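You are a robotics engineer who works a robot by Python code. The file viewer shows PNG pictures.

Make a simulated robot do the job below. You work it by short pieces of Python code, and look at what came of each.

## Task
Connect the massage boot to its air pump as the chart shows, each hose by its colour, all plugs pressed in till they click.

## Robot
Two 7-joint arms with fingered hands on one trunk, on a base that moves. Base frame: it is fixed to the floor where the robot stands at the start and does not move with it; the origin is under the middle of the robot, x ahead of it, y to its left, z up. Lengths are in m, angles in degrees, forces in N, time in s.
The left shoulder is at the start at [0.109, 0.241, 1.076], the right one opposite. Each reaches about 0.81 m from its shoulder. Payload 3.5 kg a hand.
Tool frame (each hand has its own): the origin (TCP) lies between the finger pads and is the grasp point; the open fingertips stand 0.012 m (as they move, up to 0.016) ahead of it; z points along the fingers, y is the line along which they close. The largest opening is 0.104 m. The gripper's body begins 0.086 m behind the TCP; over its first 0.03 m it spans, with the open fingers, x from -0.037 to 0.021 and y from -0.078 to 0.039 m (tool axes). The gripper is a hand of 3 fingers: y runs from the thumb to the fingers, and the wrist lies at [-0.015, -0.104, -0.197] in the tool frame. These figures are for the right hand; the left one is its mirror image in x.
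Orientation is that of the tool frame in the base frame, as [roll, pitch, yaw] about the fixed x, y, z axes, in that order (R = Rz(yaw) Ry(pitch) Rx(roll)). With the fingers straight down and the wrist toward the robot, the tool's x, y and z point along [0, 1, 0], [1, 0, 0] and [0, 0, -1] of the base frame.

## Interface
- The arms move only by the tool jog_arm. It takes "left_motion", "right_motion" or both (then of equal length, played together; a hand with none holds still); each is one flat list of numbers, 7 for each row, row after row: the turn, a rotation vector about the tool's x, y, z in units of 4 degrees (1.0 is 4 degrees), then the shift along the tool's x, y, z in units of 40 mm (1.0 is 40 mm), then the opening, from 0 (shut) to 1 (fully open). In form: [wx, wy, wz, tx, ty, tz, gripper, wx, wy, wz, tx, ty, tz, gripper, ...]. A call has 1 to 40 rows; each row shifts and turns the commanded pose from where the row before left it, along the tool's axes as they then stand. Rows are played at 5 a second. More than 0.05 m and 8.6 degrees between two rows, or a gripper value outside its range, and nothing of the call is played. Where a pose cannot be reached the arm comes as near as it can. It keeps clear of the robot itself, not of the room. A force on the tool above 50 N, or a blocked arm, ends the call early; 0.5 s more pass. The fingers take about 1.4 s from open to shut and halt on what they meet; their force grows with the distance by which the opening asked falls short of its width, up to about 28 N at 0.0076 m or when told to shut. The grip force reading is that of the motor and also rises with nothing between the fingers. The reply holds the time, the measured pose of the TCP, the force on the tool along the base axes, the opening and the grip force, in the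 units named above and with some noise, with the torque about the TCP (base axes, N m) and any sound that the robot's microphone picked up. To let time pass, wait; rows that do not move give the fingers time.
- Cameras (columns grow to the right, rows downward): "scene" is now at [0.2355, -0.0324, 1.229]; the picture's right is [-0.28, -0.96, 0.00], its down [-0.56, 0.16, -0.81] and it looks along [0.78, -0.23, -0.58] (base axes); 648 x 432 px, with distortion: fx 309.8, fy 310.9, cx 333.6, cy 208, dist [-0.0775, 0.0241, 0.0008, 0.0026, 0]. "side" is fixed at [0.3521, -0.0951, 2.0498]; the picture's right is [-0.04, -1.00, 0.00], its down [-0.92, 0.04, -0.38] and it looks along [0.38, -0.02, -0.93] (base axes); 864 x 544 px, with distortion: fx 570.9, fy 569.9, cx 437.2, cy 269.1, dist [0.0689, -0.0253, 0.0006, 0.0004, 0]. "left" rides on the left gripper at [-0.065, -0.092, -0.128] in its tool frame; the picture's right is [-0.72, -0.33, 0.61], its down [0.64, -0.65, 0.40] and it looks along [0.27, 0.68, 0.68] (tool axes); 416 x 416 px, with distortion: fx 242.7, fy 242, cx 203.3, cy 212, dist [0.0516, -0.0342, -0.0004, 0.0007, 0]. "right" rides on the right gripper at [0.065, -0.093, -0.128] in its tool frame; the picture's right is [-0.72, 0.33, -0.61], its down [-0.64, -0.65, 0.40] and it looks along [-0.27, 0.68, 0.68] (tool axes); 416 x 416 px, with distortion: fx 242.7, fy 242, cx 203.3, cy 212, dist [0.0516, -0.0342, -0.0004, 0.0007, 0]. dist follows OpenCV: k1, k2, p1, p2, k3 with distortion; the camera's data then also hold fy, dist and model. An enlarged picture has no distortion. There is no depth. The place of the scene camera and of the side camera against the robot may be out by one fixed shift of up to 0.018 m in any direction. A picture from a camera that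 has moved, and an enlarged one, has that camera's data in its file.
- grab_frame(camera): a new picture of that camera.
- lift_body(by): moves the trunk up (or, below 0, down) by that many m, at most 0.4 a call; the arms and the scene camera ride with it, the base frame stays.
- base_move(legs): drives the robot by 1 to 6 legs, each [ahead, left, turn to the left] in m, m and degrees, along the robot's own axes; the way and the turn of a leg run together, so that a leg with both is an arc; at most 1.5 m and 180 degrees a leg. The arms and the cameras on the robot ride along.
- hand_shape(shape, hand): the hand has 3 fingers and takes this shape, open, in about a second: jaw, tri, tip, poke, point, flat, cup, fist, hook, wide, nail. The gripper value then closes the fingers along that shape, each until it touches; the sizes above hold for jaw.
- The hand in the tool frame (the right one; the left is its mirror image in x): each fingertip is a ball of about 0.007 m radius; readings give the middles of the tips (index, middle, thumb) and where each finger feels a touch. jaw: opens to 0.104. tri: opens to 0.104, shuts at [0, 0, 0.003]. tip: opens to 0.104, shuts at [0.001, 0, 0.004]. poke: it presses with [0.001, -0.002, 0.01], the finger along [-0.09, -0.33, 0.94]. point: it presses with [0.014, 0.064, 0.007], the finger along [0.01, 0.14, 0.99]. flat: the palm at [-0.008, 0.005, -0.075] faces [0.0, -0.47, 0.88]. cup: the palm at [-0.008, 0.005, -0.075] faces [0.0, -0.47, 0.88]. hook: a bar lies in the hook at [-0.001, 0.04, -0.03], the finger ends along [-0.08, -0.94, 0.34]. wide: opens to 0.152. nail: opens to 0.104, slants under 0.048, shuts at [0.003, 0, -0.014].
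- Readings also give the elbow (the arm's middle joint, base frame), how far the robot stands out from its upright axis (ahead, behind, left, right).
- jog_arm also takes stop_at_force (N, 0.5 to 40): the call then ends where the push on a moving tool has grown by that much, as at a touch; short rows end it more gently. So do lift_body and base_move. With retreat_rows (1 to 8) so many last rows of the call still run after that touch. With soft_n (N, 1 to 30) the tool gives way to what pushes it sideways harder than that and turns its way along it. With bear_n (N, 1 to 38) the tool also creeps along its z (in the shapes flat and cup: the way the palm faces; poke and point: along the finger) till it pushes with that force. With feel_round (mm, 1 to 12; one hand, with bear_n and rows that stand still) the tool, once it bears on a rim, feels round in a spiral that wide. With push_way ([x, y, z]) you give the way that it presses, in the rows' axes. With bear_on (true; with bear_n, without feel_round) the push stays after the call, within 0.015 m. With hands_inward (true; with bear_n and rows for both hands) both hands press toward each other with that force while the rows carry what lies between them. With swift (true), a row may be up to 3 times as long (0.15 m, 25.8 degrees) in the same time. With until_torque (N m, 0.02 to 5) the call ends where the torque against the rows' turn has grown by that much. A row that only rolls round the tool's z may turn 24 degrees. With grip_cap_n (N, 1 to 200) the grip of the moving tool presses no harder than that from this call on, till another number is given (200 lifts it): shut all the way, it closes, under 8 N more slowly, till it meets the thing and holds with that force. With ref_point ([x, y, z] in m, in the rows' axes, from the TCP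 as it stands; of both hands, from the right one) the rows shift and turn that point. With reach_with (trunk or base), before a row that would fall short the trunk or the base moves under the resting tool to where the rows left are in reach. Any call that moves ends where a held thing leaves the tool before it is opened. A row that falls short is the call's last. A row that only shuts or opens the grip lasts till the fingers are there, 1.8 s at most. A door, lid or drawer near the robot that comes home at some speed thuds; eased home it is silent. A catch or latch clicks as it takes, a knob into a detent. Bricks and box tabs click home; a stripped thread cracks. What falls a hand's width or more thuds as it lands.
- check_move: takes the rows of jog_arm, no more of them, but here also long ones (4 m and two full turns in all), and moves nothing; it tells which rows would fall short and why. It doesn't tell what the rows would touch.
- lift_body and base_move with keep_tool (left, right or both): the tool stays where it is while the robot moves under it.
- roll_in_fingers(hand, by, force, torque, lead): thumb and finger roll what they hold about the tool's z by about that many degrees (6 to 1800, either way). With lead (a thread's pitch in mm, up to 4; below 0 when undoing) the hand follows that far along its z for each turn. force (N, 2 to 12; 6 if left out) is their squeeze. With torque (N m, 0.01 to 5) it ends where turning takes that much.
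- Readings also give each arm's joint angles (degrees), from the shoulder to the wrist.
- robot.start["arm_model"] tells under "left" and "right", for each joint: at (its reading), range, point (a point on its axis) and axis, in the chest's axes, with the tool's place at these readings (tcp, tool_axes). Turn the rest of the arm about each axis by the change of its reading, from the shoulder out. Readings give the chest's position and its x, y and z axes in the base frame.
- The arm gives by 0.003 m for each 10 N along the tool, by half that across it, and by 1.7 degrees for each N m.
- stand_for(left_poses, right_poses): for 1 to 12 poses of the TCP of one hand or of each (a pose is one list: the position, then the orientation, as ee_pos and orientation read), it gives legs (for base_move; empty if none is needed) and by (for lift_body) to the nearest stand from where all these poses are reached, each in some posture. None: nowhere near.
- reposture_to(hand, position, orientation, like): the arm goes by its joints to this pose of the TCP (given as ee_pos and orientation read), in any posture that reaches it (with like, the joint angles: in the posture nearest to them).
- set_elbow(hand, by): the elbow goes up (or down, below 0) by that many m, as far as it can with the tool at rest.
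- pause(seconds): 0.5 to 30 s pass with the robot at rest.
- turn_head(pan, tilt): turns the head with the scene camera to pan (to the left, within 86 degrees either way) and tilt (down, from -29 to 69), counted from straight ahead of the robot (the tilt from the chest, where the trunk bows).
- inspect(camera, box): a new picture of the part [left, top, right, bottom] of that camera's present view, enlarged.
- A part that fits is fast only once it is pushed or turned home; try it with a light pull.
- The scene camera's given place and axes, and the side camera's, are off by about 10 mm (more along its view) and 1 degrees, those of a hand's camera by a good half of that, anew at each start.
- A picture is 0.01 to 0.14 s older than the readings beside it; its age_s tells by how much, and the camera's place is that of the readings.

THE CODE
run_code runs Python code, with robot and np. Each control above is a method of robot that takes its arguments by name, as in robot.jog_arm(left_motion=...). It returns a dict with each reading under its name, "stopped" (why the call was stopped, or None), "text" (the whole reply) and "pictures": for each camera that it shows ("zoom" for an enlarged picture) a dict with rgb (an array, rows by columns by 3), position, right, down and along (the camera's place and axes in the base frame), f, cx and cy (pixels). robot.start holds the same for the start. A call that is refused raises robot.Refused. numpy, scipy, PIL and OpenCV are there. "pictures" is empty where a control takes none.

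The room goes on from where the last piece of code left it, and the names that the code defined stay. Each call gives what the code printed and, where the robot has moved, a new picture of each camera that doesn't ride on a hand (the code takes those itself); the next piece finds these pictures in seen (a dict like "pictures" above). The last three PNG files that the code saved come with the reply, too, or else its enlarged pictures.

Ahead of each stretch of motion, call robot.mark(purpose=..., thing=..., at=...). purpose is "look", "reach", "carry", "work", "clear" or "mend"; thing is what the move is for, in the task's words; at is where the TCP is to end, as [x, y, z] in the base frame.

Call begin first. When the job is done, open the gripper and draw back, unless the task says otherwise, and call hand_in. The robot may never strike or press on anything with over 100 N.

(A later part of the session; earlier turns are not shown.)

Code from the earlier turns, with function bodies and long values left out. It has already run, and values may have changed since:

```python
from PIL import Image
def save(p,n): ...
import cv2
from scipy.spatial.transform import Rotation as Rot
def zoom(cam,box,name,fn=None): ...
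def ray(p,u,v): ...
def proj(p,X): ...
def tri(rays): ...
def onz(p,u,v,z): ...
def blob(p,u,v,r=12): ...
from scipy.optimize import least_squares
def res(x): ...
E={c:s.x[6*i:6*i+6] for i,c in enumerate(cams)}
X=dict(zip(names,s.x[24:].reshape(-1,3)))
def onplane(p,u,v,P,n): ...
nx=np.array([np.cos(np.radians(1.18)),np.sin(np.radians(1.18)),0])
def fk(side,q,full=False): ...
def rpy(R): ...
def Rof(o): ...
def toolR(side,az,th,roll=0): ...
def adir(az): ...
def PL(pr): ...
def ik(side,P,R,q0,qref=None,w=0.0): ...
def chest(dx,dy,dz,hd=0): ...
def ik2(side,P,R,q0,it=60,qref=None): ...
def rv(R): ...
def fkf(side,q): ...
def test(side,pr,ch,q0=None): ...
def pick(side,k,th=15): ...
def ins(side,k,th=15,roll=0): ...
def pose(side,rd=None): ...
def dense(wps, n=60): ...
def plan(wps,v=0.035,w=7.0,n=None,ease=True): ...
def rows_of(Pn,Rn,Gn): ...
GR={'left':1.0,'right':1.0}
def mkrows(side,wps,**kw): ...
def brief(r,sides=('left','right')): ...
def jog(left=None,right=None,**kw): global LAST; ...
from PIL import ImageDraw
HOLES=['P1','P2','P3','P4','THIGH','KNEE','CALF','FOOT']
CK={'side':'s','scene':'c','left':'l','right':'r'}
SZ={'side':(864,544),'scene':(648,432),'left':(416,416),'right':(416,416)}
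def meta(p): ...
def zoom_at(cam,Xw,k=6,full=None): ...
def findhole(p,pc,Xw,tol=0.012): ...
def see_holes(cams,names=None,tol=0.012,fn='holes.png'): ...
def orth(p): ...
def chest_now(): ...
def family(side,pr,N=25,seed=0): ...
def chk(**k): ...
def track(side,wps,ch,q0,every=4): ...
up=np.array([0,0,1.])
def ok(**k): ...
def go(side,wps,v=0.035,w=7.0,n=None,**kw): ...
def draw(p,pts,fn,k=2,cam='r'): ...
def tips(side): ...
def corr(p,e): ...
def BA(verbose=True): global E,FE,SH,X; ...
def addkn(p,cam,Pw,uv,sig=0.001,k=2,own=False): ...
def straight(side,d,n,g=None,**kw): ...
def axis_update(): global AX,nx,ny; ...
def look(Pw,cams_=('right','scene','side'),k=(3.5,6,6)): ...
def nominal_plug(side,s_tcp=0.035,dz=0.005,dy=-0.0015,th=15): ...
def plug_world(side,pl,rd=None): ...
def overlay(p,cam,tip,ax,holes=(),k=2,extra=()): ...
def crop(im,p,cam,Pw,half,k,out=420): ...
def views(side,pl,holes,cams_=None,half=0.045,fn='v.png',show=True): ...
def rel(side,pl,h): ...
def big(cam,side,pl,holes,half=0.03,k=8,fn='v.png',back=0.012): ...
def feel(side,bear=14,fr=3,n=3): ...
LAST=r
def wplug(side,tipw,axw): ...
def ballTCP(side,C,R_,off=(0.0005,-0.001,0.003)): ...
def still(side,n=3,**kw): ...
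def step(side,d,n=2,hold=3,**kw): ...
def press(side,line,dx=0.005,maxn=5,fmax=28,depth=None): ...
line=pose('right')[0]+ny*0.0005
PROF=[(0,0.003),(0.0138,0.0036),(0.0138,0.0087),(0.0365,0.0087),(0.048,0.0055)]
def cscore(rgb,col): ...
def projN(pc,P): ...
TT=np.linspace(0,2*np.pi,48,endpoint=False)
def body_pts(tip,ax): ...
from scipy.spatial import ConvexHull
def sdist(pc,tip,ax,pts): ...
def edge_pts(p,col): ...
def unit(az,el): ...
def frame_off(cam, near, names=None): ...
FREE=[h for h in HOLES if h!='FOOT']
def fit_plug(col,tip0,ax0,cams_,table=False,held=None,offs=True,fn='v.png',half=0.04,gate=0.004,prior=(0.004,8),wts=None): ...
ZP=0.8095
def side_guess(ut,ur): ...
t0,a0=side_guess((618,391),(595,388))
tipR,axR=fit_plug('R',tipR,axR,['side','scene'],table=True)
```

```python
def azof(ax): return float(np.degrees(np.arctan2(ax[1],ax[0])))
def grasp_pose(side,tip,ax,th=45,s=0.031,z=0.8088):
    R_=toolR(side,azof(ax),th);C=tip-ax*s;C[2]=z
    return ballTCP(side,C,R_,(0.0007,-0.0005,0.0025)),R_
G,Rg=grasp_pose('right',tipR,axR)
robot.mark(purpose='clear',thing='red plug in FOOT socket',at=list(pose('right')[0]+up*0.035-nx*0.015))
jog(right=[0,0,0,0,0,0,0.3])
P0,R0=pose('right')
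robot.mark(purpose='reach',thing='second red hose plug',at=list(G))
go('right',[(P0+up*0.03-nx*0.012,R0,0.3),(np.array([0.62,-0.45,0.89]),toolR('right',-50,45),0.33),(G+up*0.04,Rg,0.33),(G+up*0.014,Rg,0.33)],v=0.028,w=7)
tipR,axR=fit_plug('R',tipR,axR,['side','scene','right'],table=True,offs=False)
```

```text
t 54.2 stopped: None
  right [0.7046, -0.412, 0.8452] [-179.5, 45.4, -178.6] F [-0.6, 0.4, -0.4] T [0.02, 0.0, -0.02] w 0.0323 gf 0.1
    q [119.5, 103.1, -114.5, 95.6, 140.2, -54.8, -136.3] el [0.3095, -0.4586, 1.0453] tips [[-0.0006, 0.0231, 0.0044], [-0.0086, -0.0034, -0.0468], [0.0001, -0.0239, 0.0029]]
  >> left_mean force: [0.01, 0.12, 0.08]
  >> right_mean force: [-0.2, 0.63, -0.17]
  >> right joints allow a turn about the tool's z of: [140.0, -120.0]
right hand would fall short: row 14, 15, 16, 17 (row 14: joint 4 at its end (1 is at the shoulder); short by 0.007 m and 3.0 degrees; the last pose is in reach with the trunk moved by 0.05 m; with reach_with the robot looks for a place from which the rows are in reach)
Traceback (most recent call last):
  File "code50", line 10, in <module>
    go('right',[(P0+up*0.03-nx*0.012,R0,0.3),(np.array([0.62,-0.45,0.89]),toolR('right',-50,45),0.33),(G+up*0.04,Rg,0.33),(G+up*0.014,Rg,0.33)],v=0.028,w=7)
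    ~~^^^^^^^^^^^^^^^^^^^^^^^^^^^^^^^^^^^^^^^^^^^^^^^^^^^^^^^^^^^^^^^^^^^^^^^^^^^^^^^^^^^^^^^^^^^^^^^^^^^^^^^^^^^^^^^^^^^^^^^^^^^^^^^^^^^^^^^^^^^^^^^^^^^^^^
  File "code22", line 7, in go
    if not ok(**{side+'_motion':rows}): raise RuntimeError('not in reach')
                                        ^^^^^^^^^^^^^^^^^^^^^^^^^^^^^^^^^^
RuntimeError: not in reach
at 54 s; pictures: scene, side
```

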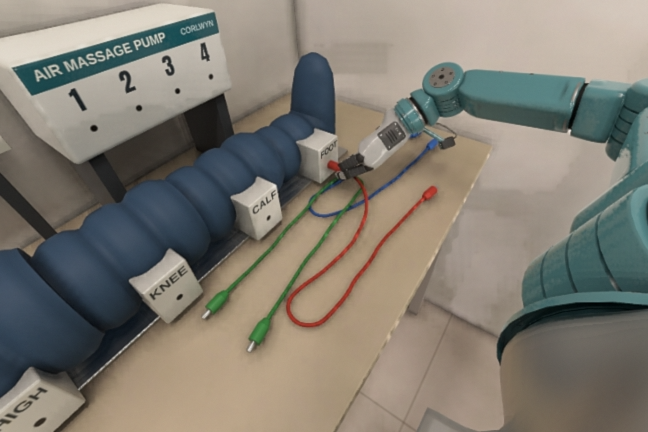

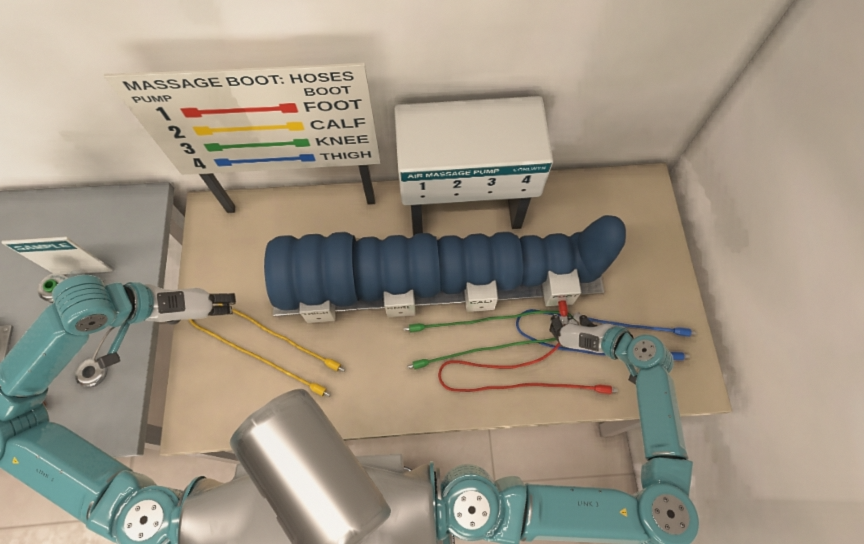

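```python
AZ={k:np.degrees(np.arctan2(*(X[k+'t']-X[k+'r'])[[1,0]])) for k in ['R1','R2','B1','B2','G1','G2','Y1','Y2']}
def pk(side,k,th,h=0.0):
    t,a_=(tipR,axR) if k=='R2' else (X[k+'t'],adir(AZ[k]))
    G_,R_=grasp_pose(side,t,a_,th);return G_+up*h,R_
def inn(side,k,th):
    R_=toolR(side,AX,th);return ballTCP(side,X[k]-nx*0.017,R_),R_
seq2=[('right','R2',0),('right','P1',1),('right','Y1',0),('right','CALF',1),('right','Y2',0),('right','P2',1),('left','G1',0),('left','KNEE',1),('left','G2',0),('left','P3',1),('right','B1',0),('right','P4',1),('right','B2',0),('right','THIGH',1)]
def test2(side,pr,ch):
    best=None
    for q0 in ([90,60,-80,90,90,-70,0.],[100,10,-90,80,60,-70,80.]):
        t=test(side,pr,ch,np.array(q0))
        if best is None or t[3]>best[3]: best=t
    return best
print([k for _,k,_ in seq2])
for th in [40]:
 for dz in [0,0.05]:
  for dx,dy,hd in [(0.17,0.08,0),(0.17,0.15,0),(0.17,0.2,0),(0.17,0.12,10),(0.15,0.1,20),(0.15,0.0,25),(0.17,-0.1,0),(0.17,-0.15,0),(0.17,-0.05,-15),(0.2,0.25,0)]:
    print(th,dz,dx,dy,hd,[test2(sd_,inn(sd_,k,th) if i else pk(sd_,k,th,0.02),chest(dx,dy,dz,hd))[3] for sd_,k,i in seq2])
```

```text
['R2', 'P1', 'Y1', 'CALF', 'Y2', 'P2', 'G1', 'KNEE', 'G2', 'P3', 'B1', 'P4', 'B2', 'THIGH']
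40 0 0.17 0.08 0 [10, 33, -30, 34, -65, 26, -214, 30, -228, -226, 48, -24, 49, 34]
40 0 0.17 0.15 0 [21, 27, 6, 40, 1, 12, -311, 17, -339, -344, 22, -57, 47, 26]
40 0 0.17 0.2 0 [31, 18, 13, 34, 8, -17, -367, 7, -391, -329, -24, -61, 27, 23]
40 0 0.17 0.12 10 [15, 45, 12, 34, 6, 36, -393, 8, -375, -335, 37, -22, 37, 18]
40 0 0.15 0.1 20 [14, 50, 12, 32, 13, 41, -473, -49, -433, -520, 38, -17, 26, 14]
40 0 0.15 0.0 25 [-16, 58, 9, 18, 6, 56, -382, 8, -335, -493, 26, 35, 15, 21]
40 0 0.17 -0.1 0 [-32, 27, -328, 24, -342, 32, 8, 24, 4, -30, 34, 29, 18, 11]
40 0 0.17 -0.15 0 [-24, 18, -393, 25, -412, 28, 16, 22, 10, -9, 28, 32, 13, 0]
40 0 0.17 -0.05 -15 [9, -28, -366, 40, -375, -26, 15, 13, 11, 17, 48, -31, 36, -5]
40 0 0.2 0.25 0 [34, 24, 15, 21, 14, -14, -428, -44, -473, -365, -50, -63, -1, 15]
40 0.05 0.17 0.08 0 [14, 36, -35, 37, -71, 30, -213, 30, -245, -175, 44, -20, 53, 37]
40 0.05 0.17 0.15 0 [25, 30, 6, 40, 1, 17, -303, 16, -350, -264, 16, -50, 43, 30]
40 0.05 0.17 0.2 0 [35, 23, 13, 37, 7, -5, -366, 6, -404, -369, -29, -56, 21, 27]
40 0.05 0.17 0.12 10 [19, 48, 12, 28, 6, 39, -391, 8, -391, -339, 33, -18, 42, 22]
40 0.05 0.15 0.1 20 [19, 53, 12, 28, 12, 44, -483, -59, -450, -536, 33, -6, 31, 18]
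40 0.05 0.15 0.0 25 [3, 56, 9, 21, 6, 58, -394, 7, -351, -473, 32, 38, 20, 24]
40 0.05 0.17 -0.1 0 [0, 30, -345, 27, -361, 36, 8, 28, 4, -26, 38, 32, 22, 11]
40 0.05 0.17 -0.15 0 [1, 23, -406, 28, -430, 32, 16, 25, 10, 4, 32, 35, 17, -8]
40 0.05 0.17 -0.05 -15 [13, -25, -382, 43, -391, -21, 15, 16, 11, 21, 52, -34, 39, -12]
40 0.05 0.2 0.25 0 [39, 28, 14, 28, 13, 1, -431, -53, -486, -375, -60, -57, -18, 18]
at 54 s; pictures: none, as the robot has not moved
```

```python
for dx,dy,hd in [(0.17,0.16,5),(0.16,0.17,8),(0.15,0.18,10),(0.14,0.15,12),(0.17,0.18,10),(0.13,0.15,18),(0.15,0.2,8)]:
    print(dx,dy,hd,[test2(sd_,inn(sd_,k,40) if i else pk(sd_,k,40,0.02),chest(dx,dy,0.05,hd))[3] for sd_,k,i in seq2[:6]])
for sd_,k,i in seq2[:6]: print(k,test2(sd_,inn(sd_,k,40) if i else pk(sd_,k,40,0.02),chest(0.16,0.17,0.05,8)))
```

```text
0.17 0.16 5 [26, 38, 12, 22, 7, 25]
0.16 0.17 8 [30, 36, 13, 19, 11, 22]
0.15 0.18 10 [32, 33, 13, 18, 13, 15]
0.14 0.15 12 [28, 35, 13, 21, 13, 21]
0.17 0.18 10 [29, 41, 13, 22, 14, 27]
0.13 0.15 18 [25, 38, 12, 24, 13, 23]
0.15 0.2 8 [35, 26, 13, 14, 14, 2]
R2 (array([ 70., 114., -98., 114.,  12., -45.,  59.]), np.float64(0.0), array([ 0.26, -0.35,  1.18]), 30)
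P1 (array([ 92.,  52., -54.,  61., 103., -67., -95.]), np.float64(0.0), array([ 0.53, -0.24,  1.1 ]), 36)
Y1 (array([ 115.,   -5., -129.,   88.,   91., -102.,  112.]), np.float64(0.0), array([0.59, 0.04, 1.16]), 13)
CALF (array([ 103.,   93., -112.,   95.,  145.,  -38., -133.]), np.float64(0.0), array([ 0.35, -0.35,  1.12]), 19)
Y2 (array([ 116.,  -12., -128.,   91.,   97., -102.,  120.]), np.float64(0.0), array([0.57, 0.07, 1.16]), 11)
P2 (array([  94.,   51.,  -51.,   47.,  105.,  -74., -108.]), np.float64(0.0), array([ 0.53, -0.24,  1.11]), 22)
at 54 s; pictures: none, as the robot has not moved
```

```python
TH=40
G,Rg=grasp_pose('right',tipR,axR,TH)
P0,R0=pose('right')
go('right',[(P0+up*0.03-nx*0.012,R0,0.3),(np.array([0.61,-0.455,0.885]),toolR('right',-50,TH),0.33)],v=0.028,w=7)
r=robot.base_move(legs=[[-0.066,0.096,10]],keep_tool='right');LAST=r;brief(r);print(r['robot x, y, heading'])
STAND=3
go('right',[(G+up*0.04,Rg,0.33),(G+up*0.014,Rg,0.33)],v=0.028,w=7)
tipR,axR=fit_plug('R',tipR,axR,['side','scene','right'],table=True,offs=False)
```

```text
t 56.7 stopped: None
  right [0.6117, -0.4555, 0.8846] [179.7, 39.7, 129.8] F [-0.5, -0.2, -0.4] T [-0.03, 0.01, -0.02] w 0.034 gf 0.2
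    q [92.8, 128.0, -91.4, 129.6, 85.2, -25.0, -49.6] el [0.1876, -0.4139, 1.1063] tips [[0.0001, 0.0244, 0.004], [-0.0086, -0.0034, -0.0468], [-0.0002, -0.0249, 0.0037]]
  >> right joints allow a turn about the tool's z of: [50.0, -140.0]
   err mm [ 1.7 -0.5 -0.4] deg [ 0.4  0.  -0. ]
t 59.7 stopped: None
  left [0.578, 0.458, 1.0372] [179.2, -13.9, 17.3] F [0.7, 0.2, 0.1] T [-0.03, -0.01, 0.01] w 0.0503 gf 0.0
    q [99.8, 63.6, -51.6, 117.6, 110.3, -81.2, -28.5] el [0.3354, 0.7067, 1.0796] tips [[-0.0054, 0.0323, 0.0037], [0.0106, 0.0328, 0.0044], [-0.0007, -0.0323, 0.0034]]
  right [0.606, -0.4602, 0.8849] [179.9, 39.6, 129.8] F [-0.1, 0.1, 0.3] T [0.01, 0.02, -0.02] w 0.034 gf 0.1
    q [103.3, 126.8, -95.0, 100.2, 112.7, -35.3, -83.5] el [0.1986, -0.334, 1.0757] tips [[0.0001, 0.0244, 0.004], [-0.0086, -0.0034, -0.0468], [-0.0002, -0.0249, 0.0037]]
[0.1588, 0.1712, 9.7]
t 62.2 stopped: None
  right [0.5538, -0.4756, 0.8249] [-180.0, 40.3, 80.6] F [0.0, 0.1, 0.2] T [-0.02, -0.01, -0.02] w 0.034 gf 0.0
    q [106.5, 125.7, -108.9, 118.3, 27.0, -52.6, 24.5] el [0.2014, -0.334, 1.0589] tips [[0.0001, 0.0244, 0.004], [-0.0086, -0.0034, -0.0468], [-0.0002, -0.0249, 0.0037]]
  >> right joints allow a turn about the tool's z of: [70.0, -200.0]
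   err mm [-0.3 -0.5 -0.3] deg [-0.3  0.  -0.1]
side pts 183 median|d| mm 0.08 bias -0.08
scene pts 202 median|d| mm 0.15 bias -0.12
right pts 295 median|d| mm 0.33 bias 0.1
tip [ 0.5486 -0.5066  0.8095] az -98.8 el 0.0
at 62 s; pictures: scene, side, v.png
```

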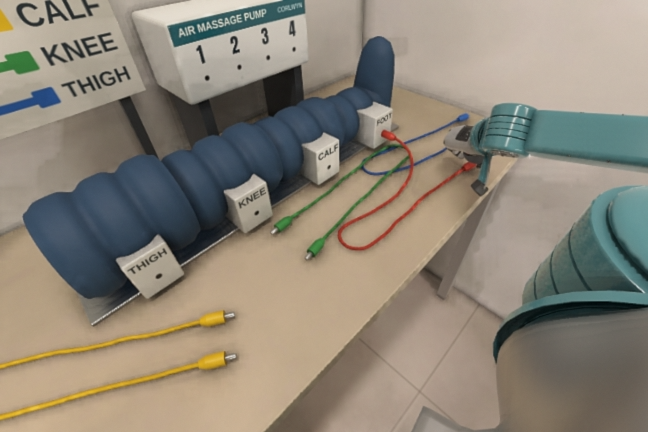

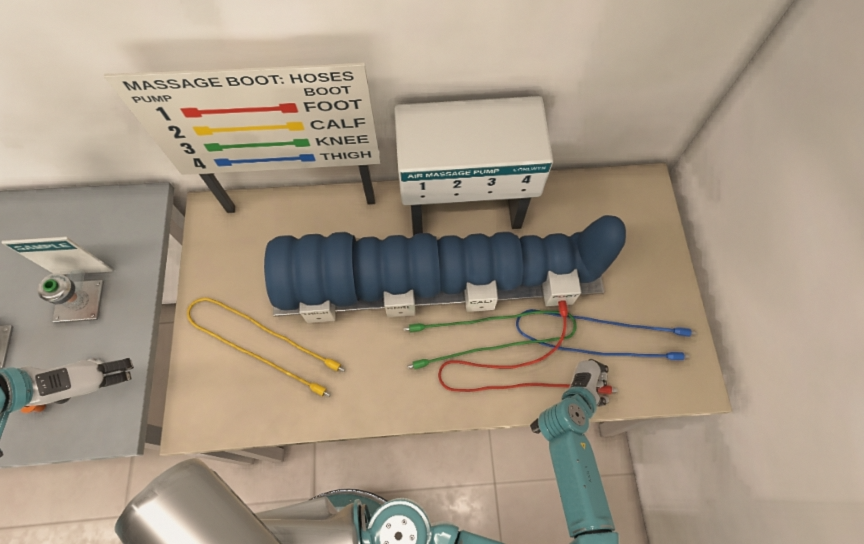

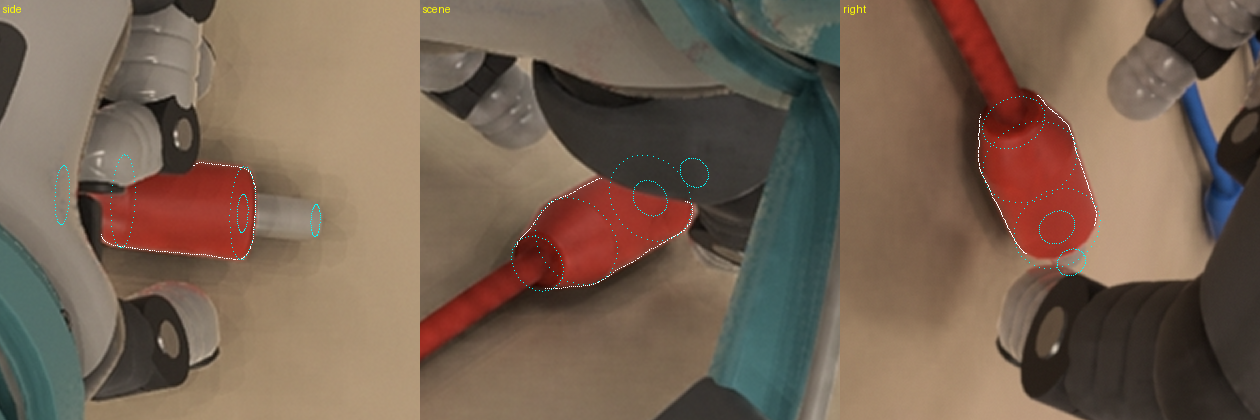

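```python
def descend_close(side,G):
    P_,R_=pose(side);d=G-P_;g=GR[side]
    fr=[0.35,0.3,0.15,0.1,0.1];rows=[]
    for f_ in fr: rows+=[0,0,0]+[float(x) for x in R_.T@d*f_/0.04]+[g]
    r=jog(**{side:rows},stop_at_force=3)
    return jog(**{side:[0,0,0,0,0,0,0.0]*3})
G,Rg=grasp_pose('right',tipR,axR,TH);print(G)
r=descend_close('right',G)
tipR,axR=fit_plug('R',tipR,axR,['side','scene','right'],held='right',offs=False)
```

```text
[ 0.554  -0.4749  0.8112]
t 63.5 stopped: None
  right [0.5539, -0.4722, 0.8112] [-179.8, 40.2, 80.7] F [-0.1, -0.3, -0.1] T [0.01, 0.03, -0.02] w 0.034 gf 0.0
    q [107.2, 125.0, -111.8, 117.6, 24.4, -51.8, 26.8] el [0.2019, -0.3358, 1.057] tips [[0.0001, 0.0244, 0.004], [-0.0086, -0.0034, -0.0468], [-0.0002, -0.0249, 0.0037]]
  >> right joints allow a turn about the tool's z of: [130.0, -200.0]
t 65.7 stopped: None
  right [0.5538, -0.4723, 0.8112] [-179.8, 40.2, 80.7] F [-0.7, -0.7, -0.5] T [0.0, 0.0, -0.02] w 0.0131 gf 28.5
    q [107.2, 125.0, -111.8, 117.6, 24.4, -51.8, 26.8] el [0.2019, -0.3358, 1.057] tips [[0.0013, 0.0143, 0.0035], [-0.0089, -0.0035, -0.0564], [-0.0009, -0.0117, 0.0015]]
  >> left_mean force: [0.1, -0.05, 0.06]
  >> right_mean force: [-0.05, 0.03, 0.35]
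  >> right_touch: [[0.0014, 0.0103, 0.0035], -, [-0.0008, -0.0061, 0.0021]]
  >> right joints allow a turn about the tool's z of: [130.0, -200.0]
side pts 161 median|d| mm 0.05 bias -0.02
scene pts 33 median|d| mm 0.88 bias -0.88
right pts 135 median|d| mm 0.06 bias -0.01
tip [ 0.5518 -0.5075  0.8068] az -95.9 el -1.6
at 66 s; pictures: scene, side, v.png
```

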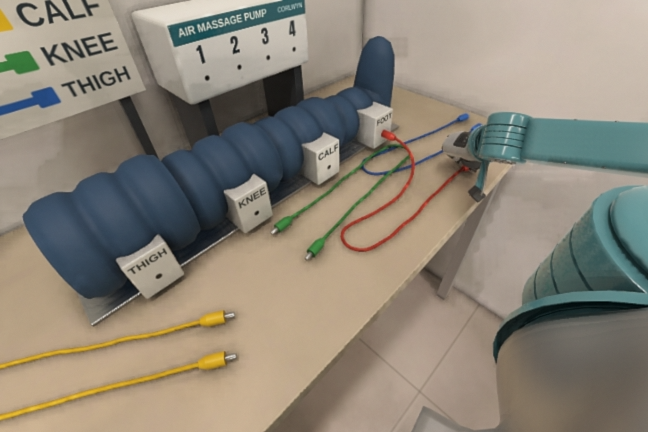

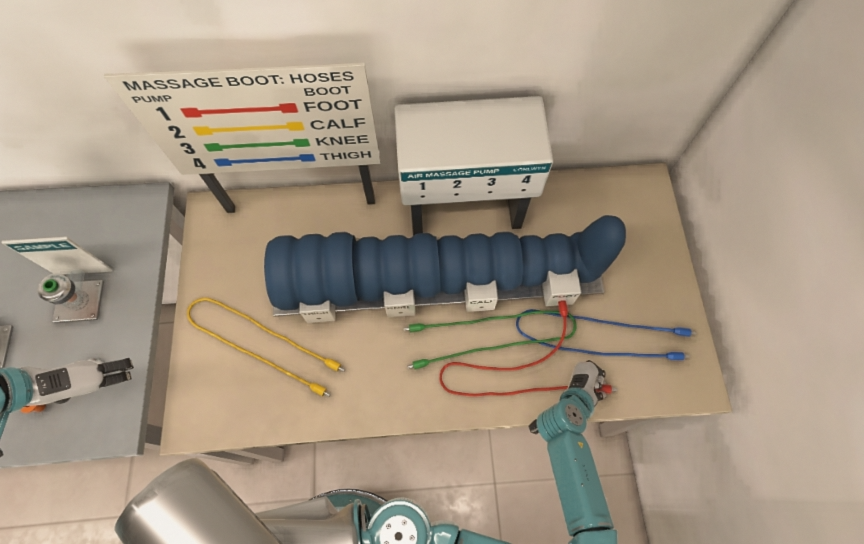

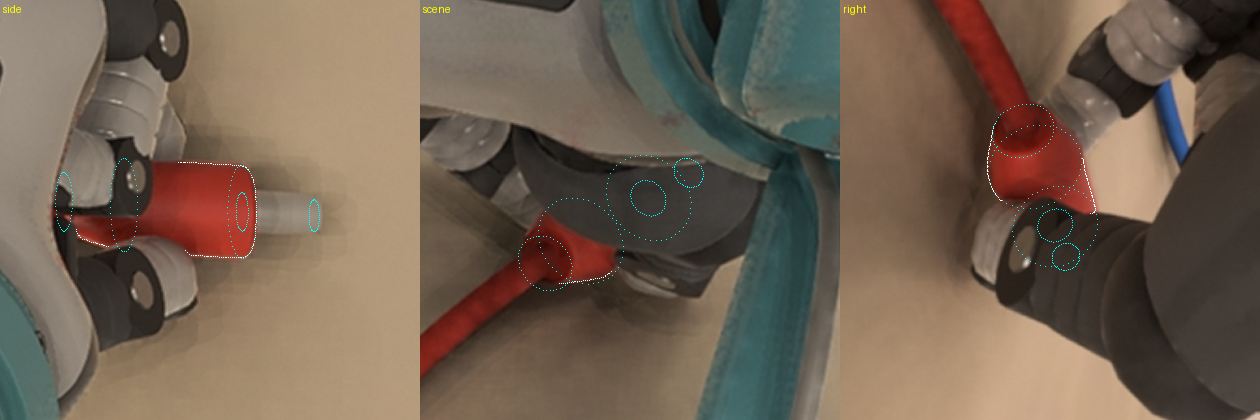

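```python
PLG=wplug('right',np.array([0.5518,-0.5075,0.8090]),adir(-95.9));print(PLG)
def aim(side,pl,h,gap,roll=0):
    # tool pose that puts the held plug on the socket's axis, its tip gap in front
    R_=toolR(side,AX,TH,roll);a_=R_@pl[1];v=np.cross(a_,nx);Rq=Rot.from_rotvec(v/max(np.linalg.norm(v),1e-9)*np.arcsin(np.linalg.norm(v))).as_matrix()
    R_=Rq@R_;return X[h]-nx*gap-R_@pl[0],R_
Pp,Rp=aim('right',PLG,'P1',0.018)
P0,R0=pose('right')
robot.mark(purpose='carry',thing='red hose plug to pump socket 1',at=list(Pp+nx*0.032))
go('right',[(P0+up*0.035,R0,0),(np.array([0.61,-0.36,0.93]),toolR('right',-65,TH),0),(np.array([0.69,-0.15,1.02]),toolR('right',-12,TH),0),(Pp-nx*0.07+up*0.006,Rp,0),(Pp,Rp,0)],v=0.032,w=7)
t0,a0=plug_world('right',PLG)
tipR,axR=fit_plug('R',t0,a0,['side','scene','left','right'],held='right')
PLG=wplug('right',tipR,axR);d=rel('right',PLG,'P1')
```

```text
(array([-0.0254,  0.0038,  0.0243]), array([-0.7625,  0.0616,  0.6441]))
t 71.1 stopped: None
  right [0.8781, -0.1126, 1.018] [179.4, 40.6, 177.2] F [0.0, -0.9, -0.5] T [0.01, -0.03, 0.01] w 0.0128 gf 28.6
    q [95.9, 63.4, -57.0, 77.8, 102.9, -65.6, -80.8] el [0.5051, -0.2785, 1.071] tips [[0.0013, 0.0143, 0.0035], [-0.0088, -0.0016, -0.059], [0.001, -0.0126, 0.0018]]
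  >> right_touch: [[0.0014, 0.0104, 0.0028], -, [0.0011, -0.0068, 0.0028]]
  >> right joints allow a turn about the tool's z of: [220.0, -120.0]
   err mm [-0.7 -0.4  5. ] deg [ 0.4 -0.4 -0.1]
scene frame offset mm [0.2 0.1] n 5 spread [0.1 0. ]
left frame offset mm [ 0.8 -1.1] n 5 spread [0.2 0.1]
side pts 116 median|d| mm 0.36 bias -0.27
scene pts 101 median|d| mm 0.39 bias -0.36
left pts 110 median|d| mm 0.39 bias 0.22
right pts 110 median|d| mm 0.43 bias -0.24
tip [ 0.91   -0.1147  1.0166] az -7.0 el 1.5
tip rel hole mm (in,left,up) [-22.   -4.8   5.8] yaw,pitch -8.2 1.5
at 72 s; pictures: scene, side, v.png
```

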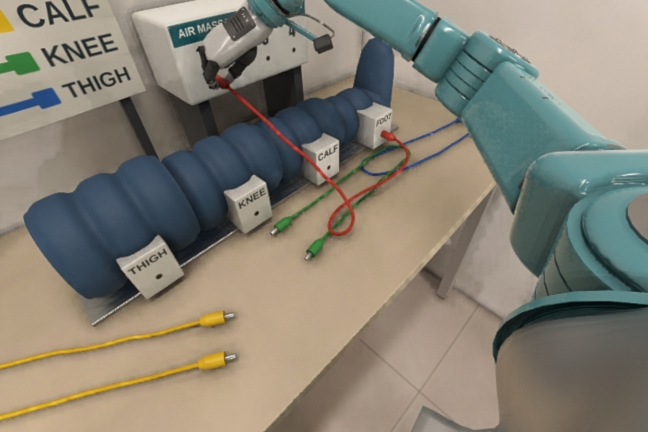

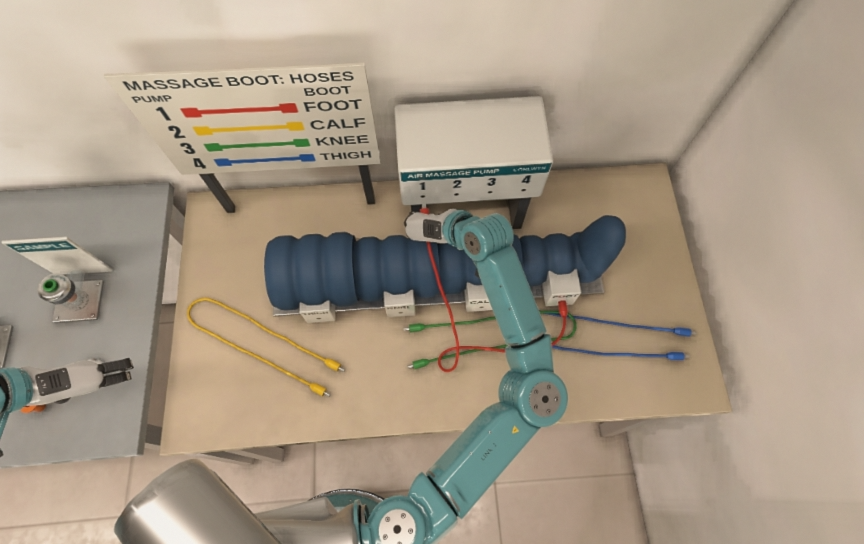

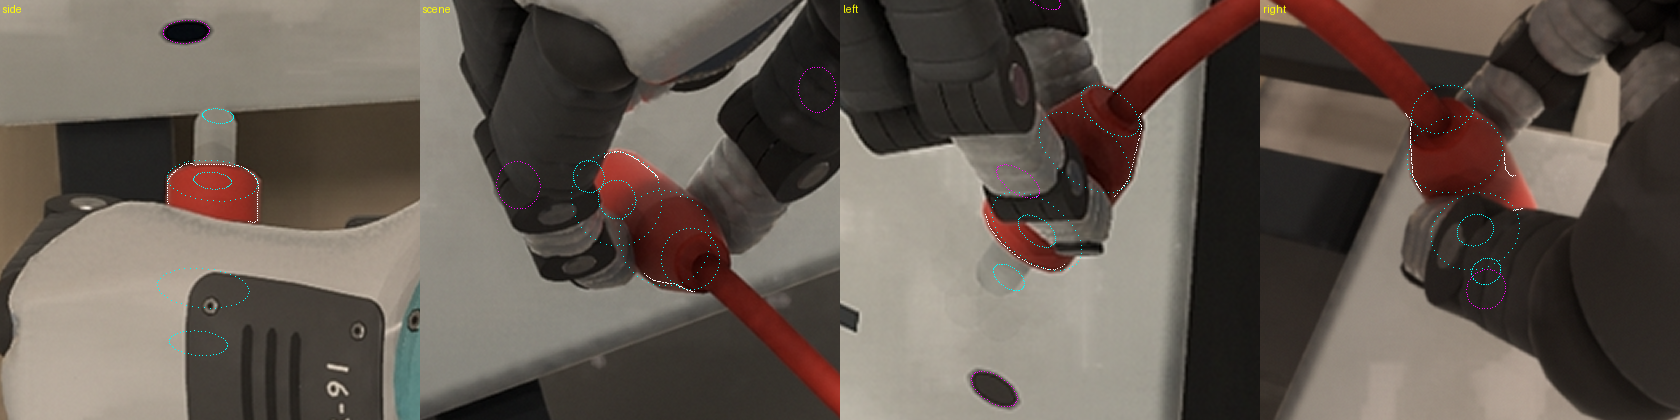

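```python
def piv(side,pl,daz,dele):
    t,a_=plug_world(side,pl);C=t-a_*0.033
    a2=unit(np.arctan2(a_[1],a_[0])+np.radians(daz),np.arcsin(a_[2])+np.radians(dele));return C+a2*0.033,a2
PL0=wplug('right',t0,a0)
t1,a1=piv('right',PL0,-3,12)
tipR,axR=fit_plug('R',t1,a1,['side','scene','left','right'],held='right')
tipR,axR=fit_plug('R',tipR,axR,['side','scene','left','right'],held='right')
PLG=wplug('right',tipR,axR);d=rel('right',PLG,'P1')
```

```text
scene frame offset mm [0.2 0.1] n 5 spread [0.1 0. ]
left frame offset mm [ 0.8 -1.1] n 5 spread [0.2 0.1]
side pts 125 median|d| mm 0.18 bias 0.15
scene pts 104 median|d| mm 0.48 bias -0.4
left pts 113 median|d| mm 0.12 bias 0.14
right pts 122 median|d| mm 0.26 bias -0.02
tip [ 0.9102 -0.1118  1.0186] az -1.7 el 3.5
scene frame offset mm [0.2 0.1] n 5 spread [0.1 0. ]
left frame offset mm [ 0.8 -1.1] n 5 spread [0.2 0.1]
side pts 128 median|d| mm 0.18 bias 0.16
scene pts 106 median|d| mm 0.45 bias -0.36
left pts 111 median|d| mm 0.15 bias 0.13
right pts 118 median|d| mm 0.28 bias -0.09
tip [ 0.9102 -0.1118  1.0184] az -1.7 el 3.2
tip rel hole mm (in,left,up) [-21.8  -1.9   7.6] yaw,pitch -2.9 3.2
at 72 s; pictures: v.png
```

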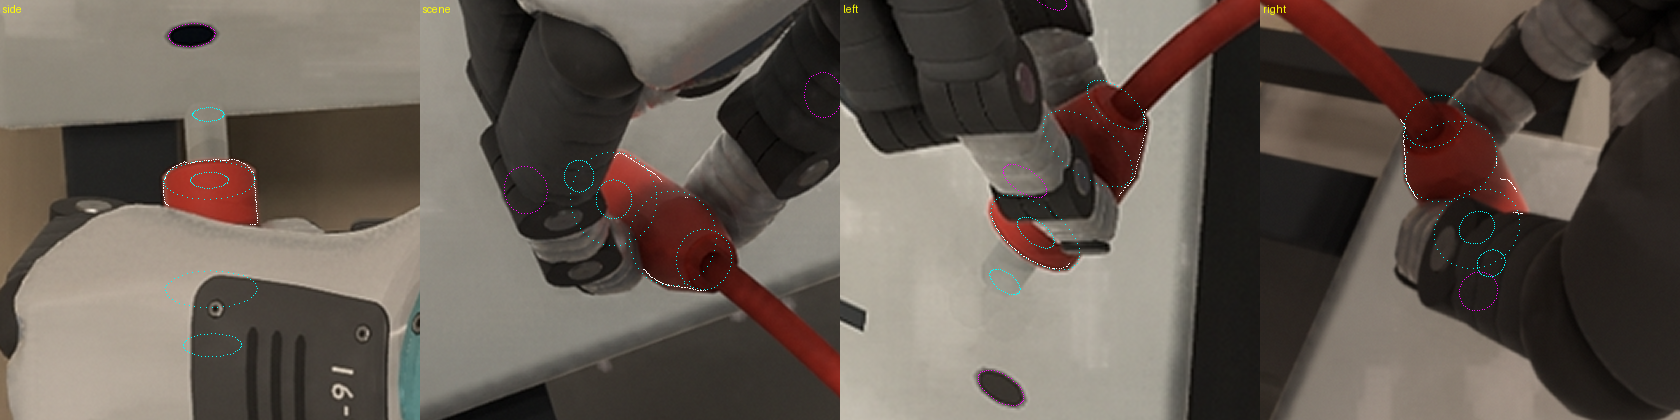

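```python
def bigs(cams_,tip,ax,holes,half=0.036,back=0.012,out=800,fn='v.png',offs=None):
    M=Image.new('RGB',(out*len(cams_),out));G_={}
    for i,cam in enumerate(cams_):
        full=robot.grab_frame(camera=cam)['pictures'][cam];mid=tip-ax*back;dep=(mid-full['position'])@full['along']
        p=zoom_at(cam,mid,k=float(np.clip(SZ[cam][1]*dep/full['f']/(half*2.4),1.5,6)),full=full)
        pc=corr(p,E[CK[cam]]);sc=p['f']/((mid-pc['position'])@pc['along'])
        if offs and cam in offs: pc['cx']+=offs[cam][0]*sc;pc['cy']+=offs[cam][1]*sc
        c=projN(pc,mid[None])[0];h=half*sc;k=out/(2*h)
        im=Image.fromarray(p['rgb']).transform((out,out),Image.AFFINE,(1/k,0,c[0]+.5-h,0,1/k,c[1]+.5-h),Image.BICUBIC);d=ImageDraw.Draw(im)
        def dots(uv,colr):
            for u,v in (uv-c+h)*k: d.rectangle([u-.5,v-.5,u+.5,v+.5],fill=colr)
        u=np.cross(ax,up);u/=np.linalg.norm(u);cc=np.outer(np.cos(TT),u)+np.outer(np.sin(TT),np.cross(ax,u))
        for s_,r_ in PROF: dots(projN(pc,tip-ax*s_+cc*r_),'cyan')
        for hn in holes: dots(projN(pc,X[hn]+0.0045*(np.outer(np.cos(TT),ny)+np.outer(np.sin(TT),up))),'magenta')
        M.paste(im,(out*i,0));q=dict(pc);q['f']=pc['f']*k;q['cx']=(pc['cx']-c[0]+h)*k+out*i;q['cy']=(pc['cy']-c[1]+h)*k;G_[cam]=q
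    M.save(fn);return G_
G1=bigs(['side','left'],tipR,axR,['P1'],fn='a.png',offs={'left':[0.0008,-0.0011]})
G2=bigs(['scene','right'],tipR,axR,['P1'],fn='b.png',back=0.025,offs={'scene':[0.0002,0.0001]})
```

```text
at 72 s; pictures: a.png, b.png
```

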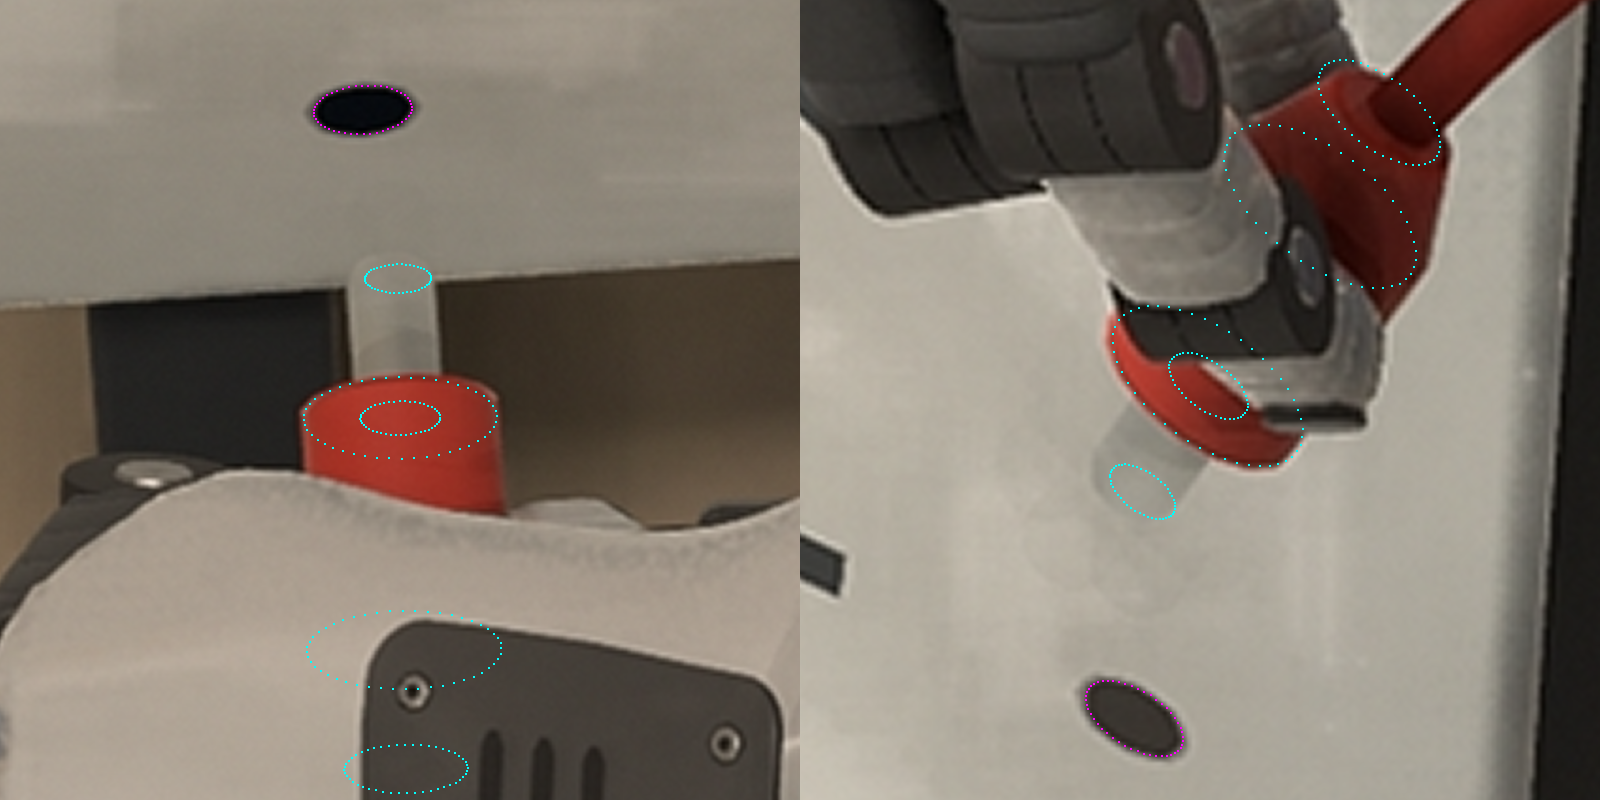

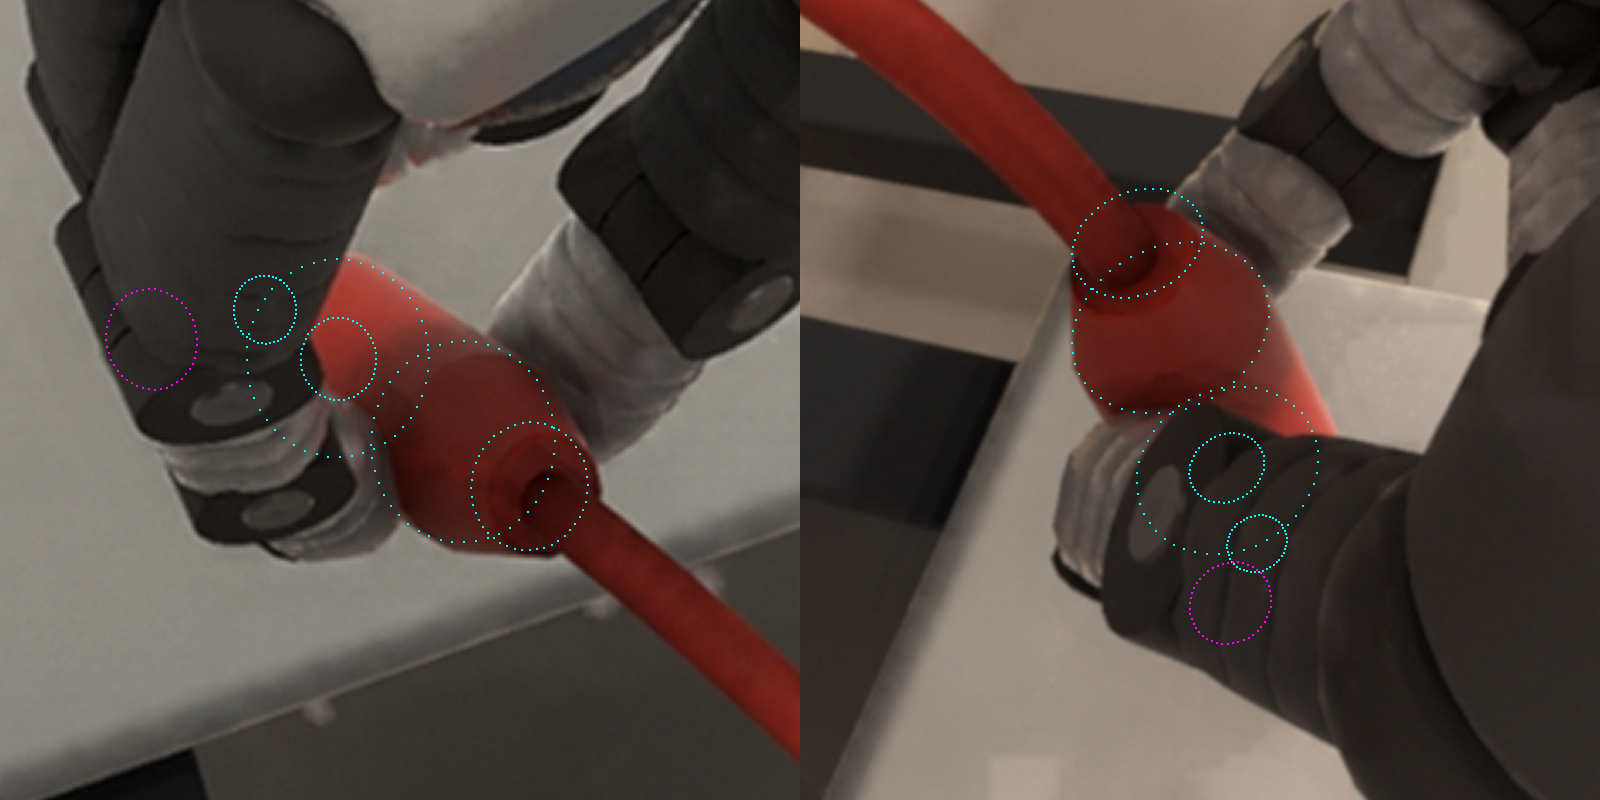

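```python
def ptfit(obs,tip0,ax0):
    az0,el0=np.arctan2(ax0[1],ax0[0]),np.arcsin(ax0[2])
    def f(x):
        ax=unit(az0+x[3],el0+x[4]);tip=tip0+x[:3];r=[]
        for q,s_,uv in obs:
            C=tip-ax*s_;r+=list((projN(q,C[None])[0]-uv)/q['f']*((C-q['position'])@q['along'])*1000)
        return np.array(r)
    s=least_squares(f,np.zeros(5),x_scale=[.001]*3+[.02]*2);x=s.x;print('res mm',s.fun.round(1))
    return tip0+x[:3],unit(az0+x[3],el0+x[4])
t2,a2=ptfit([(G2['scene'],.048,(542,495)),(G2['right'],.048,(1137,261)),(G1['left'],.048,(1389,119)),(G1['side'],.0138,(400,416)),(G1['left'],.0138,(1206,385)),(G1['side'],0,(392,271)),(G1['left'],0,(1133,489))],tipR,axR)
rel('right',wplug('right',t2,a2),'P1')
def fit_plug(col,tip0,ax0,cams_,table=False,held=None,offs=True,fn='v.png',half=0.04,starts=None):
    mid=tip0-ax0*0.03;D=[]
    for cam in cams_:
        full=robot.grab_frame(camera=cam)['pictures'][cam];dep=(mid-full['position'])@full['along']
        p=zoom_at(cam,mid,k=float(np.clip(SZ[cam][1]*dep/full['f']/0.11,1.5,6)),full=full)
        if p is None: continue
        pc=corr(p,E[CK[cam]]);sc=p['f']/((mid-pc['position'])@pc['along'])
        if offs and cam!=held:
            o=frame_off(cam,mid);pc['cx']+=o[0]*sc;pc['cy']+=o[1]*sc
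        if cam==held: pc['cx']+=HOFF[cam][0]*sc;pc['cy']+=HOFF[cam][1]*sc
        e=edge_pts(p,col);e=e[np.abs(sdist(pc,tip0,ax0,e))<0.008*sc];e=e[::max(1,int(sc/2500))]
        D.append([cam,p,pc,sc,e])
    az0,el0=np.arctan2(ax0[1],ax0[0]),np.arcsin(ax0[2]);nD=len(D)
    so=np.repeat([0.0001 if c_[0]=='side' else 0.0006 if c_[0]==held or not offs else 0.0003 for c_ in D],2)
    def get(x):
        ax=unit(az0+x[3],el0+x[4]*(not table));return mid+x[:3]*[1,1,not table]+ax*0.03,ax
    def f(x,fs):
        tip,ax=get(x);r=[]
        for i,(cam,p,pc,sc,e) in enumerate(D):
            if len(e):
                d=sdist(pc,tip,ax,e-x[5+2*i:7+2*i]*sc)/sc/fs;r.append(d/np.sqrt(1+d*d)*np.sqrt(2500*max(1,int(sc/2500))/sc)*0.8)
        return np.concatenate(r+[x[:3]/0.004,x[3:5]/np.radians(10),x[5:]/so])
    best=None
    for s0 in starts or ([(0,0)] if table else [(0,0),(3,5),(-3,5),(0,-4)]):
        x=np.zeros(5+2*nD);x[3:5]=np.radians(s0)
        for fs in [0.002,0.001,0.0005,0.0003]:
            s=least_squares(f,x,args=(fs,),x_scale=[.001]*3+[.02]*2+[.0003]*(2*nD),max_nfev=15);x=s.x
        if best is None or s.cost<best.cost: best=s
    x=best.x;tip,ax=get(x);M=Image.new('RGB',(420*nD,420));sd=np.sqrt(np.diag(np.linalg.inv(best.jac.T@best.jac)))
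    for i,(cam,p,pc,sc,e) in enumerate(D):
        pc['cx']+=x[5+2*i]*sc;pc['cy']+=x[6+2*i]*sc
        c=projN(pc,(tip-ax*0.018)[None])[0];h=half*sc;k=420/(2*h)
        im=Image.fromarray(p['rgb']).transform((420,420),Image.AFFINE,(1/k,0,c[0]+.5-h,0,1/k,c[1]+.5-h),Image.BICUBIC);d=ImageDraw.Draw(im)
        def dots(uv,colr):
            for u,v in (uv-c+h)*k: d.point([u,v],fill=colr)
        q=e[np.abs(sdist(pc,tip,ax,e))<0.0004*sc] if len(e) else e;dots(q,'white')
        u=np.cross(ax,up);u/=np.linalg.norm(u);cc=np.outer(np.cos(TT),u)+np.outer(np.sin(TT),np.cross(ax,u))
        for s_,r_ in PROF: dots(projN(pc,tip-ax*s_+cc*r_),'cyan')
        for hn in FREE: dots(projN(pc,X[hn]+0.0045*(np.outer(np.cos(TT),ny)+np.outer(np.sin(TT),up))),'magenta')
        d.text((3,3),cam,fill='yellow');M.paste(im,(420*i,0))
        print(' ',cam,'inliers',len(q),'/',len(e),'extra offset mm',(x[5+2*i:7+2*i]*1000).round(1))
    if fn: M.save(fn)
    print('tip',tip,'az',round(azof(ax),1),'el',round(np.degrees(np.arcsin(ax[2])),1),'sd mm',(sd[:3]*1000).round(1),'deg',np.degrees(sd[3:5]).round(1));return tip,ax
HOFF={'right':np.zeros(2),'left':np.zeros(2)}
tipR,axR=fit_plug('R',t0,a0,['side','scene','left','right'],held='right')
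PLG=wplug('right',tipR,axR);d=rel('right',PLG,'P1')
```

```text
res mm [-0.2 -0.4 -0.9 -0.6 -0.2 -0.5  0.1 -0.3 -0.2  0.2  0.2  0.  -0.   0.3]
tip rel hole mm (in,left,up) [-21.4  -1.6   8.4] yaw,pitch -1.4 5.0
scene frame offset mm [0.2 0.1] n 5 spread [0.1 0. ]
left frame offset mm [ 0.8 -1.1] n 5 spread [0.2 0.1]
  side inliers 119 / 175 extra offset mm [0. 0.]
  scene inliers 140 / 364 extra offset mm [-0.3  0.2]
  left inliers 110 / 304 extra offset mm [ 0.1 -0.1]
  right inliers 191 / 409 extra offset mm [ 1.1 -0.2]
tip [ 0.9107 -0.1108  1.0189] az 1.5 el 4.8 sd mm [0.2 0.1 0.2] deg [0.2 0.2]
tip rel hole mm (in,left,up) [-21.3  -0.9   8.1] yaw,pitch 0.3 4.8
at 72 s; pictures: v.png
```

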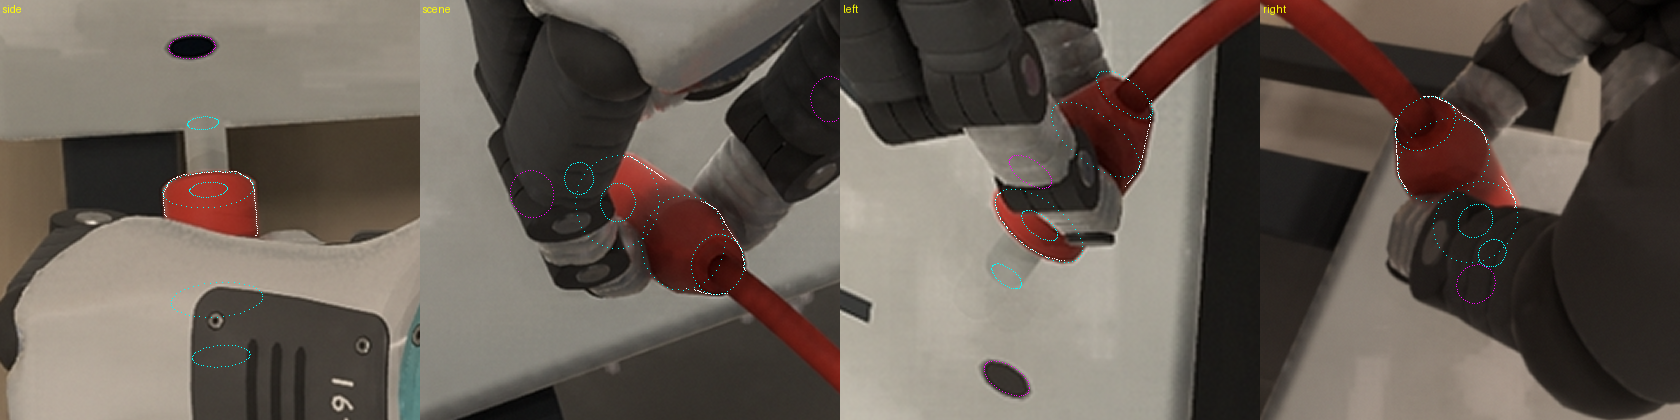

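```python
am=(axR+a2)/np.linalg.norm(axR+a2);PLG=wplug('right',(tipR+t2)/2,am)
def align(side,pl,h,gap,n=None):
    P_,R_=pose(side);a_=R_@pl[1];v=np.cross(a_,nx);R2=Rot.from_rotvec(v/max(np.linalg.norm(v),1e-9)*np.arcsin(np.linalg.norm(v))).as_matrix()@R_
    P2=X[h]-nx*gap-R2@pl[0]
    return go(side,[(P2,R2,0)],v=0.008,w=3,n=n)
robot.mark(purpose='work',thing='press red plug into pump socket 1',at=list(aim('right',PLG,'P1',-0.0138)[0]))
align('right',PLG,'P1',0.005)
d=rel('right',PLG,'P1')
tipR,axR=fit_plug('R',*plug_world('right',PLG),['side','scene','left','right'],held='right',starts=[(0,0),(-2,2)])
PLG=wplug('right',tipR,axR);d=rel('right',PLG,'P1')
G1=bigs(['side','left'],tipR,axR,['P1'],fn='a.png',half=0.025,back=0.006)
```

```text
t 73.6 stopped: None
  right [0.894, -0.1114, 1.0114] [180.0, 35.4, 178.2] F [0.5, 0.5, 0.4] T [0.02, 0.0, 0.01] w 0.0128 gf 28.2
    q [99.3, 56.5, -57.9, 65.8, 102.7, -72.5, -83.7] el [0.5311, -0.2549, 1.0756] tips [[0.0013, 0.0143, 0.0035], [-0.0088, -0.0016, -0.059], [-0.0014, -0.012, 0.002]]
  >> right_touch: [[0.001, 0.0099, 0.003], -, [-0.0001, -0.0073, 0.0015]]
  >> right joints allow a turn about the tool's z of: [230.0, -90.0]
   err mm [-0.5 -0.1 -1.2] deg [-0.2  0.3  0.1]
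tip rel hole mm (in,left,up) [-5.5 -0.1 -1.3] yaw,pitch 0.1 -0.3
scene frame offset mm [0.2 0.1] n 5 spread [0.1 0. ]
left frame offset mm [ 0.8 -1.2] n 5 spread [0.2 0.1]
  side inliers 0 / 0 extra offset mm [0. 0.]
  scene inliers 108 / 389 extra offset mm [-0.1  0.2]
  left inliers 137 / 293 extra offset mm [-0.2 -0.2]
  right inliers 139 / 411 extra offset mm [-0.2  0.1]
tip [ 0.9279 -0.1149  1.0095] az -4.2 el 0.7 sd mm [0.4 0.3 0.2] deg [0.3 0.2]
tip rel hole mm (in,left,up) [-4.2 -5.4 -1.3] yaw,pitch -5.4 0.7
at 74 s; pictures: scene, side, v.png, a.png
```

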